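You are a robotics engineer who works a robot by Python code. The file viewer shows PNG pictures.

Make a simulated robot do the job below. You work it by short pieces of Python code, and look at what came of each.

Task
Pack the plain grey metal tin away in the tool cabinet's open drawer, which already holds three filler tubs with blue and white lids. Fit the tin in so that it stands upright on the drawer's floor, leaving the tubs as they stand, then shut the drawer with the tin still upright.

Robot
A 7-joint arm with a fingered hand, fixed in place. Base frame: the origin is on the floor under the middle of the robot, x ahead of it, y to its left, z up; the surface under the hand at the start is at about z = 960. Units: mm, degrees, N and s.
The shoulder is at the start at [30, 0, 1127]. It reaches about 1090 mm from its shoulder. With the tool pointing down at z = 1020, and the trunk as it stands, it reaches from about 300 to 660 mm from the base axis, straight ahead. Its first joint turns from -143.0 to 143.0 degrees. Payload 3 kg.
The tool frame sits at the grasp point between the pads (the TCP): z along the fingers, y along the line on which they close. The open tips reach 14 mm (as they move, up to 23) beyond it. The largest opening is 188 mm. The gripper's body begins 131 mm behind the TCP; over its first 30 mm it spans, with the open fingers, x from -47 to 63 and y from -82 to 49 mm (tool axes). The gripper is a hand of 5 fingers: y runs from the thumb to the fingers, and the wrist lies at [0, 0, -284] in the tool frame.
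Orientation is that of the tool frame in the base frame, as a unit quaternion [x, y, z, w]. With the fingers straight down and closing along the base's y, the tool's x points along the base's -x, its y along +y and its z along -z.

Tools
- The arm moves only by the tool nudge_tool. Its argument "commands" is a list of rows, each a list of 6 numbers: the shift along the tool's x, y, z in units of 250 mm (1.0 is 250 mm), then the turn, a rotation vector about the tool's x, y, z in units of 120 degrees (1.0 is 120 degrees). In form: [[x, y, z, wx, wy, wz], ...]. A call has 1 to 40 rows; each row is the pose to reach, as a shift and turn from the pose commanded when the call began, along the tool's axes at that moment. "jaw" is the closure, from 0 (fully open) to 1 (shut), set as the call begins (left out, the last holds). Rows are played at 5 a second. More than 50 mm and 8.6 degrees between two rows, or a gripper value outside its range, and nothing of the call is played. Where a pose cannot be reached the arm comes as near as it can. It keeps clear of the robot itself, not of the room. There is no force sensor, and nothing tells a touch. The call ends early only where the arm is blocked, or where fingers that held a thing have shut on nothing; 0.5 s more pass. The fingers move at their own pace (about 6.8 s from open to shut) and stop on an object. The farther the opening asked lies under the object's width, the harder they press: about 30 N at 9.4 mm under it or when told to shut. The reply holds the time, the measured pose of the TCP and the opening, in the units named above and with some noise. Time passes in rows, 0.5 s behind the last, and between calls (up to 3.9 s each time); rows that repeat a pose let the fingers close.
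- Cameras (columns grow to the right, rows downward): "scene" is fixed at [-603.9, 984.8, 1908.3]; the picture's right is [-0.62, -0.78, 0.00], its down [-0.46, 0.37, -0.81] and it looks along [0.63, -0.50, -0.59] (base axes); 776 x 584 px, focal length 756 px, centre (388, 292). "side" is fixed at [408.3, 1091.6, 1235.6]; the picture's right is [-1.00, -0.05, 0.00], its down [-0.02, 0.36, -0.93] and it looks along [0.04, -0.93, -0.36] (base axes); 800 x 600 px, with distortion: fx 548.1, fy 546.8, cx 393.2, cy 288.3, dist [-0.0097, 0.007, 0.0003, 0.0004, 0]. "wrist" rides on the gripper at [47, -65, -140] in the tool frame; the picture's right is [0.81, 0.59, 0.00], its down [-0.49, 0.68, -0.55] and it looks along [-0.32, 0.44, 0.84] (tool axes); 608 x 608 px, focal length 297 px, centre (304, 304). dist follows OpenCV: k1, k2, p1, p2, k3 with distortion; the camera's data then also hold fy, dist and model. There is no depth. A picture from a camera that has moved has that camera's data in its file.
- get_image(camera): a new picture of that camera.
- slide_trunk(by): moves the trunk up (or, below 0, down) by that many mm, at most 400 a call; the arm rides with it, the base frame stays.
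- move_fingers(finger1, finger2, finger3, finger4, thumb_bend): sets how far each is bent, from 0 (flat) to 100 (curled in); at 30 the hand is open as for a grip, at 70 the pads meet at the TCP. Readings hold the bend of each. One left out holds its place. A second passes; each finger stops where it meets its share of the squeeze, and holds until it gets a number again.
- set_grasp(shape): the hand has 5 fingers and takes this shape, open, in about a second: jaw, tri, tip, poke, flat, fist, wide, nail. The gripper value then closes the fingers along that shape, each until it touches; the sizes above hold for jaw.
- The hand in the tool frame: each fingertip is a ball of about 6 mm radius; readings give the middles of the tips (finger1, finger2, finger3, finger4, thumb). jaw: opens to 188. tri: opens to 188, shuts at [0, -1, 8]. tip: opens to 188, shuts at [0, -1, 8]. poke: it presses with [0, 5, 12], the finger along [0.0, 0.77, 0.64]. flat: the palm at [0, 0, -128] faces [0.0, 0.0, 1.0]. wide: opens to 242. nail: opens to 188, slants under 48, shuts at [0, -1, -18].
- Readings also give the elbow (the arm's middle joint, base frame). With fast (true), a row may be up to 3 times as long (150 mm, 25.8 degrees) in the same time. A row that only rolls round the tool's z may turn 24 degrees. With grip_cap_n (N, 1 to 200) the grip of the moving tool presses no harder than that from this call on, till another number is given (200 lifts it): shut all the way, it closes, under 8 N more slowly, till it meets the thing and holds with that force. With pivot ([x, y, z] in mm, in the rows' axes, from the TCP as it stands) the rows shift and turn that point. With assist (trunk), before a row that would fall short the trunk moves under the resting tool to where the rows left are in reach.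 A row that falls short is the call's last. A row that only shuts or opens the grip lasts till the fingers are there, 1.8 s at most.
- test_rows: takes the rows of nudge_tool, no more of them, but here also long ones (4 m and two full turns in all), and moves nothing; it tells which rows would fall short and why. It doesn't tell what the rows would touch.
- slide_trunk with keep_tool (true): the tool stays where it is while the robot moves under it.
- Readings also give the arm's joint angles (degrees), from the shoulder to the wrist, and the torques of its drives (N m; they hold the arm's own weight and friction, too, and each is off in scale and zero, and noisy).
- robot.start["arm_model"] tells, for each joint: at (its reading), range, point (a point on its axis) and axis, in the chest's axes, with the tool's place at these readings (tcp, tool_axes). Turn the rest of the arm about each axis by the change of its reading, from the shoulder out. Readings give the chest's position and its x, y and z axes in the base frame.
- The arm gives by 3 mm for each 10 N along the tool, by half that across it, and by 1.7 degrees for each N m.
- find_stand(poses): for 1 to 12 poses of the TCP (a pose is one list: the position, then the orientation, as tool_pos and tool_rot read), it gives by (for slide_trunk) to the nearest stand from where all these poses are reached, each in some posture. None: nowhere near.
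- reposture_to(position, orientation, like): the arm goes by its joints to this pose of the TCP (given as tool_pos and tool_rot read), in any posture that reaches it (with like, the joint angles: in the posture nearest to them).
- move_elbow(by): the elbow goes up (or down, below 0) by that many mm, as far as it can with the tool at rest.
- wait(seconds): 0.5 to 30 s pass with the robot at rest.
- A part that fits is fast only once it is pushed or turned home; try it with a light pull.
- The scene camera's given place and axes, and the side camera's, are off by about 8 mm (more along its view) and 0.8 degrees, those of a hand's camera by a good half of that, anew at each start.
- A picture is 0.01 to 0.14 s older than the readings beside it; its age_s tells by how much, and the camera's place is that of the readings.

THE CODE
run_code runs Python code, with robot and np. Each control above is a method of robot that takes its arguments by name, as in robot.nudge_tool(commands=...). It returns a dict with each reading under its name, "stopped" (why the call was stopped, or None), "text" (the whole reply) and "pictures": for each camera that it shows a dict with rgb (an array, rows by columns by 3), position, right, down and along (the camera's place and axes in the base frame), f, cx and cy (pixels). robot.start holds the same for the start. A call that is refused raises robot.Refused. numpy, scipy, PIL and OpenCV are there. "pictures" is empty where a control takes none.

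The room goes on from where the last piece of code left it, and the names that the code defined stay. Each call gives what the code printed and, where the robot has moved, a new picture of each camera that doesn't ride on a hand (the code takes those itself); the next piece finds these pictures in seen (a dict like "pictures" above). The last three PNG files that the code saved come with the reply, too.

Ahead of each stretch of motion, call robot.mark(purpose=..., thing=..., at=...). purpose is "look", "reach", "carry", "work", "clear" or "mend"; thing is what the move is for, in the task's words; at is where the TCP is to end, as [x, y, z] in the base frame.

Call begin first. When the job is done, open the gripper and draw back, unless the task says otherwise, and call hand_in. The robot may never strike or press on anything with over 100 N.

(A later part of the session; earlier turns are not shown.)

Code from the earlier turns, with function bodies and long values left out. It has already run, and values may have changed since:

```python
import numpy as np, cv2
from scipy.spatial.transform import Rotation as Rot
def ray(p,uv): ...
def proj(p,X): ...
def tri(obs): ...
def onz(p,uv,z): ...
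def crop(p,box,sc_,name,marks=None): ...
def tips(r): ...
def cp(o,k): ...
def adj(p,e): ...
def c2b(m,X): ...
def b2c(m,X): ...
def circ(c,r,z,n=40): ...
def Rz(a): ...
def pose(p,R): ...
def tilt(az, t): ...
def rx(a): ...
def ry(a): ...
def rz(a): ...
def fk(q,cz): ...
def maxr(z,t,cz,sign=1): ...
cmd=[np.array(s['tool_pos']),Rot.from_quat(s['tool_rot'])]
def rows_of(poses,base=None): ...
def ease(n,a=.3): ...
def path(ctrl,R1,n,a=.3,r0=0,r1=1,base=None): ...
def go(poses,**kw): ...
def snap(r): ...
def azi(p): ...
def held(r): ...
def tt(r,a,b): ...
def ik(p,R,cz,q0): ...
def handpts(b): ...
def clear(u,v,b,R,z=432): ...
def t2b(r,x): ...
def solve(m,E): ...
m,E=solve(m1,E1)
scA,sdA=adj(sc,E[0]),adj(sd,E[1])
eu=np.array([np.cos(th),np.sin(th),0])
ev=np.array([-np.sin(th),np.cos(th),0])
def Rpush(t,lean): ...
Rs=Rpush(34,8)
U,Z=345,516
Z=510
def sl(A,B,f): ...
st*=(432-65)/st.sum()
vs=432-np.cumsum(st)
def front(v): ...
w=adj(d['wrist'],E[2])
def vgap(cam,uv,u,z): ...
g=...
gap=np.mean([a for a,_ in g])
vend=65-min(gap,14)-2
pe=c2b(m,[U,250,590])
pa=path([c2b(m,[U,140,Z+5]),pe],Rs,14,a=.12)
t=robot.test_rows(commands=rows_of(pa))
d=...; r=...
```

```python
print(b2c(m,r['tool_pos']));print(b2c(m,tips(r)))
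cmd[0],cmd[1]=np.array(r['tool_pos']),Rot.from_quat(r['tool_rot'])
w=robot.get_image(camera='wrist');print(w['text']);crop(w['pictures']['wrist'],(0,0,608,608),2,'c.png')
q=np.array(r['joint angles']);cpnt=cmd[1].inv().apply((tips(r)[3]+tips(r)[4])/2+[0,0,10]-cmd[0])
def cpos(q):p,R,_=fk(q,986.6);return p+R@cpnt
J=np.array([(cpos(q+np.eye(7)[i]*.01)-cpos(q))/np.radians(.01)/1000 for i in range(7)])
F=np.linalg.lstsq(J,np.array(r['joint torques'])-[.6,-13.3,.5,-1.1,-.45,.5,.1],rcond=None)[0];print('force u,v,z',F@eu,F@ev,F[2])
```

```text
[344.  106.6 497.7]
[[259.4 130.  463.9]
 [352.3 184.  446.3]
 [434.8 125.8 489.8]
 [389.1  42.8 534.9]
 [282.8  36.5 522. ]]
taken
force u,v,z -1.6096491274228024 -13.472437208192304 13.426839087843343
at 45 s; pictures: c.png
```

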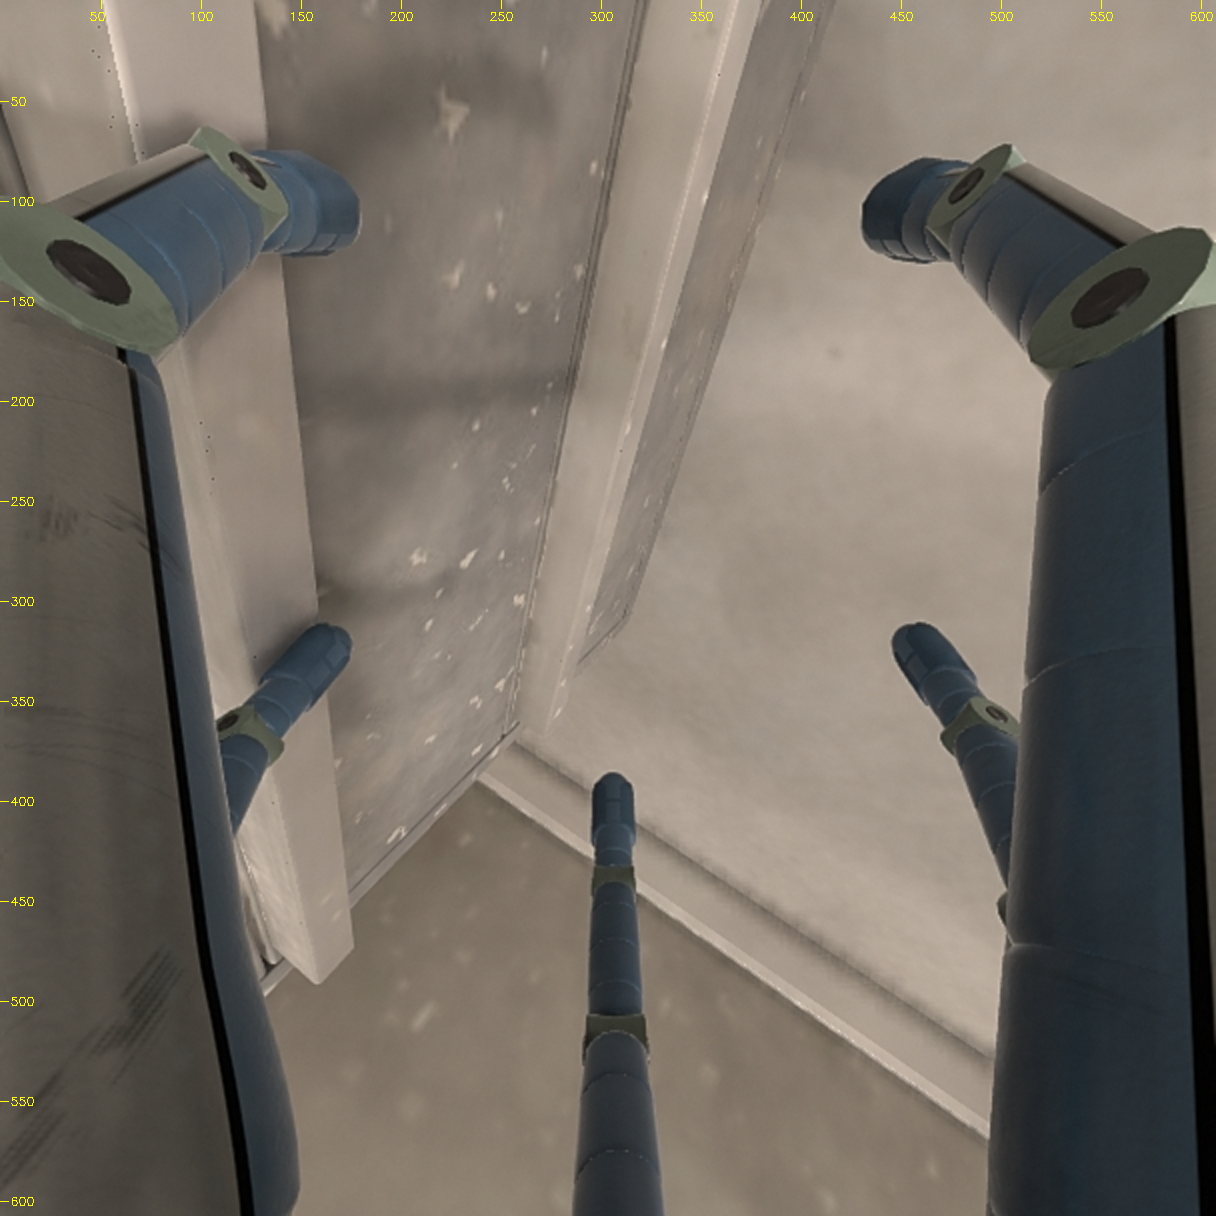

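```python
pe=cmd[0]+150*ev+[0,0,25]
pa=path([cmd[0]+70*ev+[0,0,-5],pe],cmd[1],9,a=.25)
t=robot.test_rows(commands=rows_of(pa));print(t['text'])
if t['text'].startswith('every'):
    robot.mark(purpose='clear',thing='drawer',at=pe.tolist())
    r=go(pa);d=snap(r);print(b2c(m,tips(r)))
    crop(d['side'],(140,340,440,600),4,'b.png',proj(sdA,front(0)));crop(d['scene'],(230,320,500,440),5,'a.png',proj(scA,front(0)));crop(d['wrist'],(0,0,608,608),2,'c.png')
```

```text
len 153 maxstep 20.8 mm 0.0 deg
every row is in reach
fingertips at the last pose, as now bent (base frame): [[378.0, 215.0, 487.0], [407.0, 318.0, 466.0], [505.0, 336.0, 510.0], [531.0, 246.0, 560.0], [459.0, 167.0, 548.0]]
t: 47.5
tool_pos: [453.7, 260.1, 519.7]
tool_rot: [-0.048, 0.96, -0.165, 0.219]
opening: 172.3
shape: jaw
bend: [33.0, 34.0, 33.0, 33.0, 33.0]
fingertips: [[87.8, -29.2, 7.5], [54.1, 74.4, 7.4], [-54.0, 74.9, 6.8], [-87.3, -28.7, 7.2], [0.1, -93.5, 7.9]]
joint angles: [-32.1, 28.8, -17.4, 18.4, -52.1, 12.7, 18.0]
joint torques: [0.06, -11.72, 1.78, -1.42, -0.32, 0.34, 0.02]
elbow: [273.1, 310.8, 985.8]
joints allow a turn about the tool's z of: [160.0, -190.0]
trunk travel left (down, up): [-10.0, 480.0]
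chest position: [0.8, -0.7, 986.6]
chest axes: [[1.0, 0.0, 0.0], [0.0, 1.0, 0.0], [0.0, 0.0, 1.0]]
cmd [451.5 263.9 522.7] err [ 2.2 -3.8 -3. ] [-2.1 -0.9 -0.6] stopped None
[[258.5 274.2 487.6]
 [351.3 327.2 466.3]
 [432.9 271.7 510.5]
 [390.6 183.8 558.6]
 [282.7 184.8 544.6]]
at 47 s; pictures: scene, side, b.png, a.png, c.png
```

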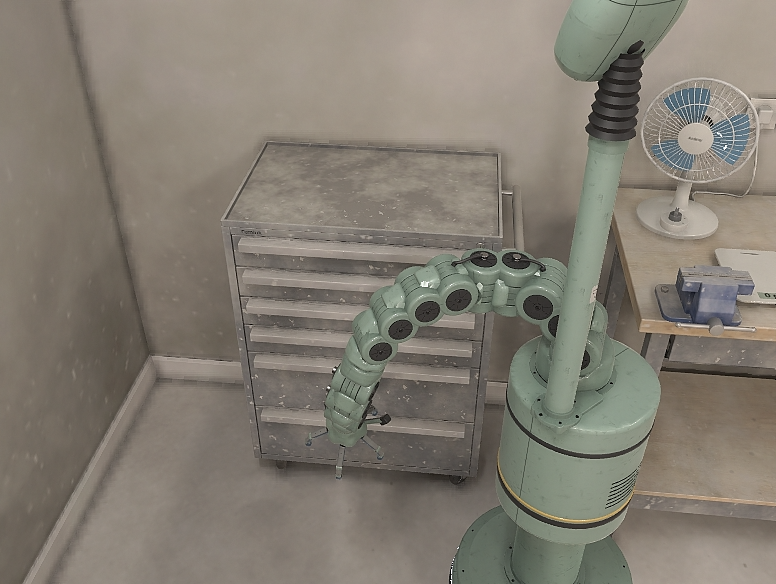

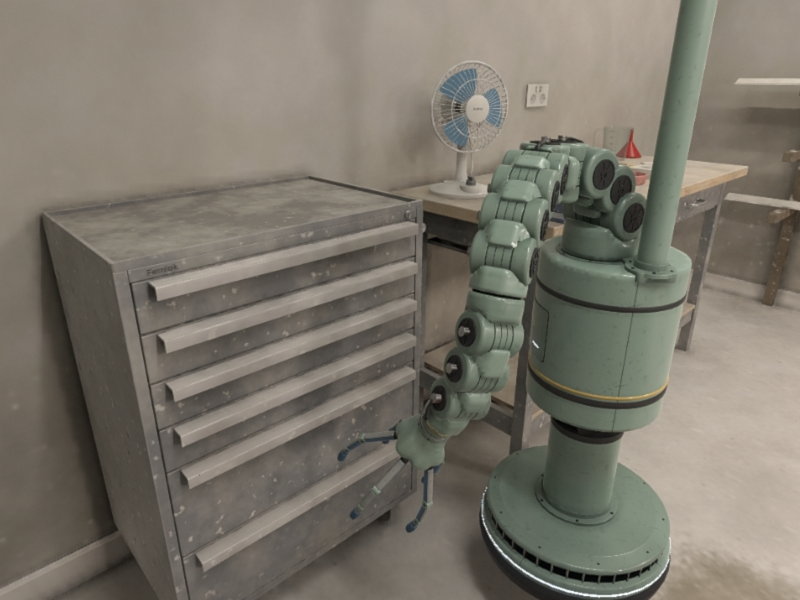

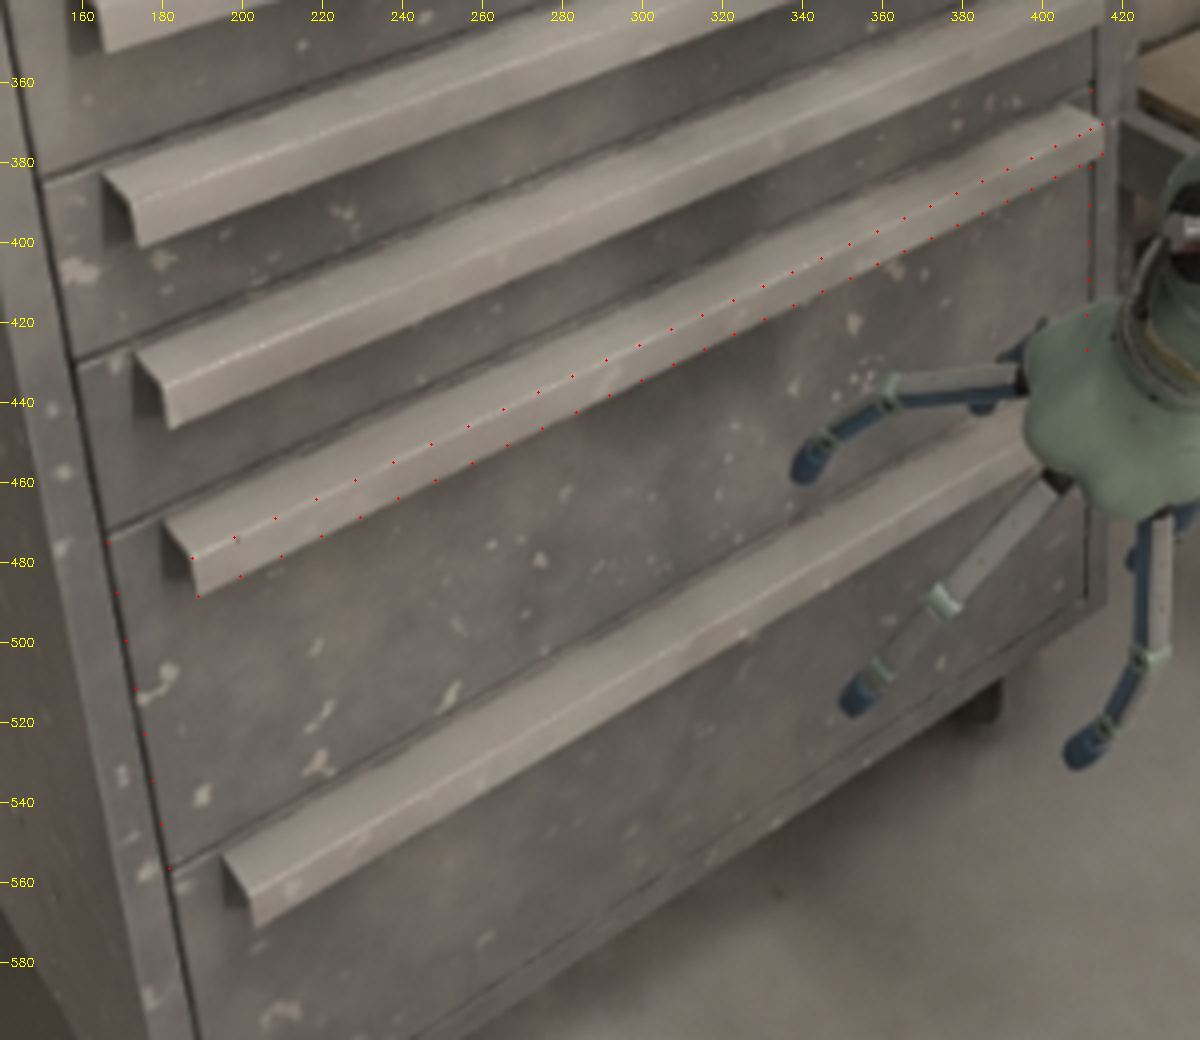

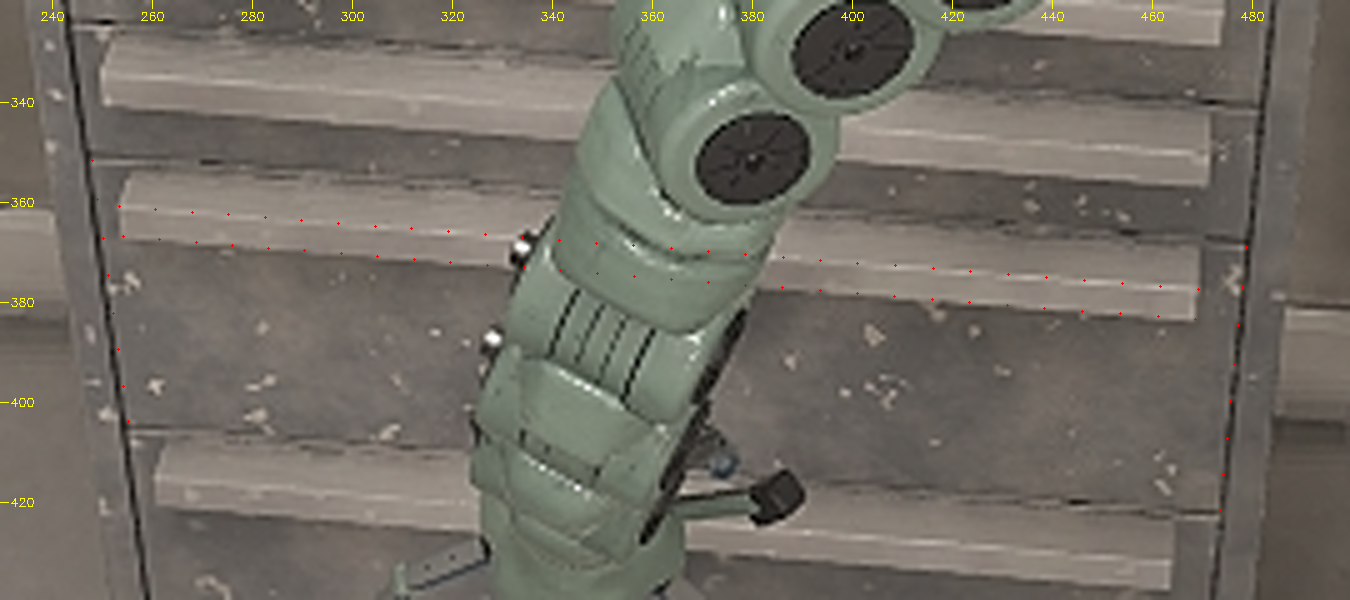

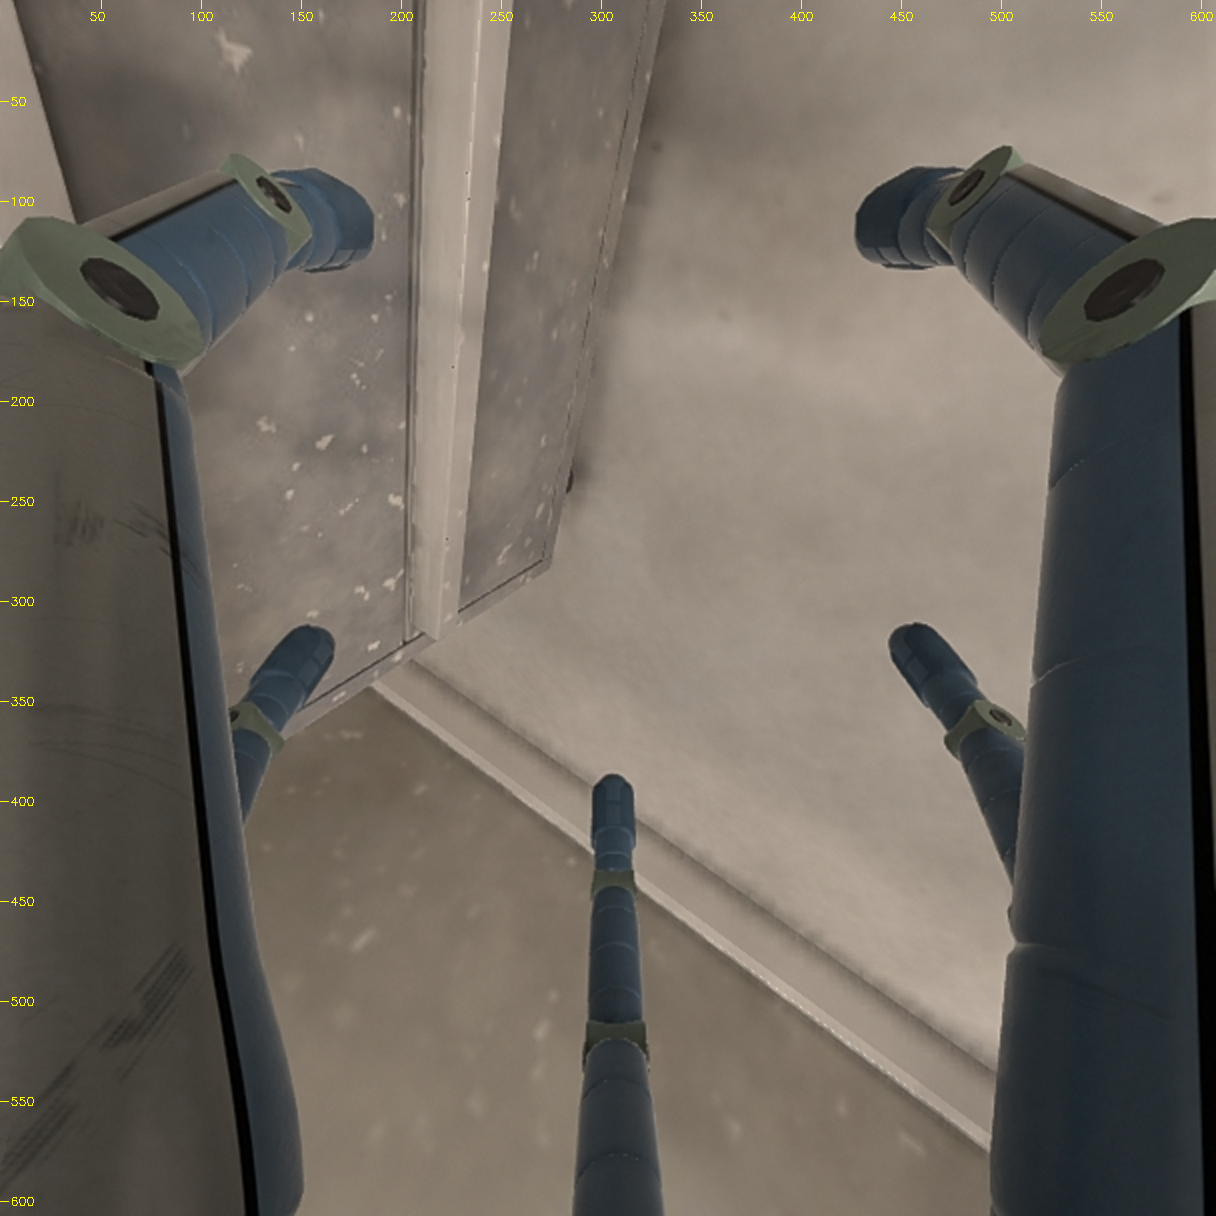

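Request:
hand_in()

```text
Handed in.
```

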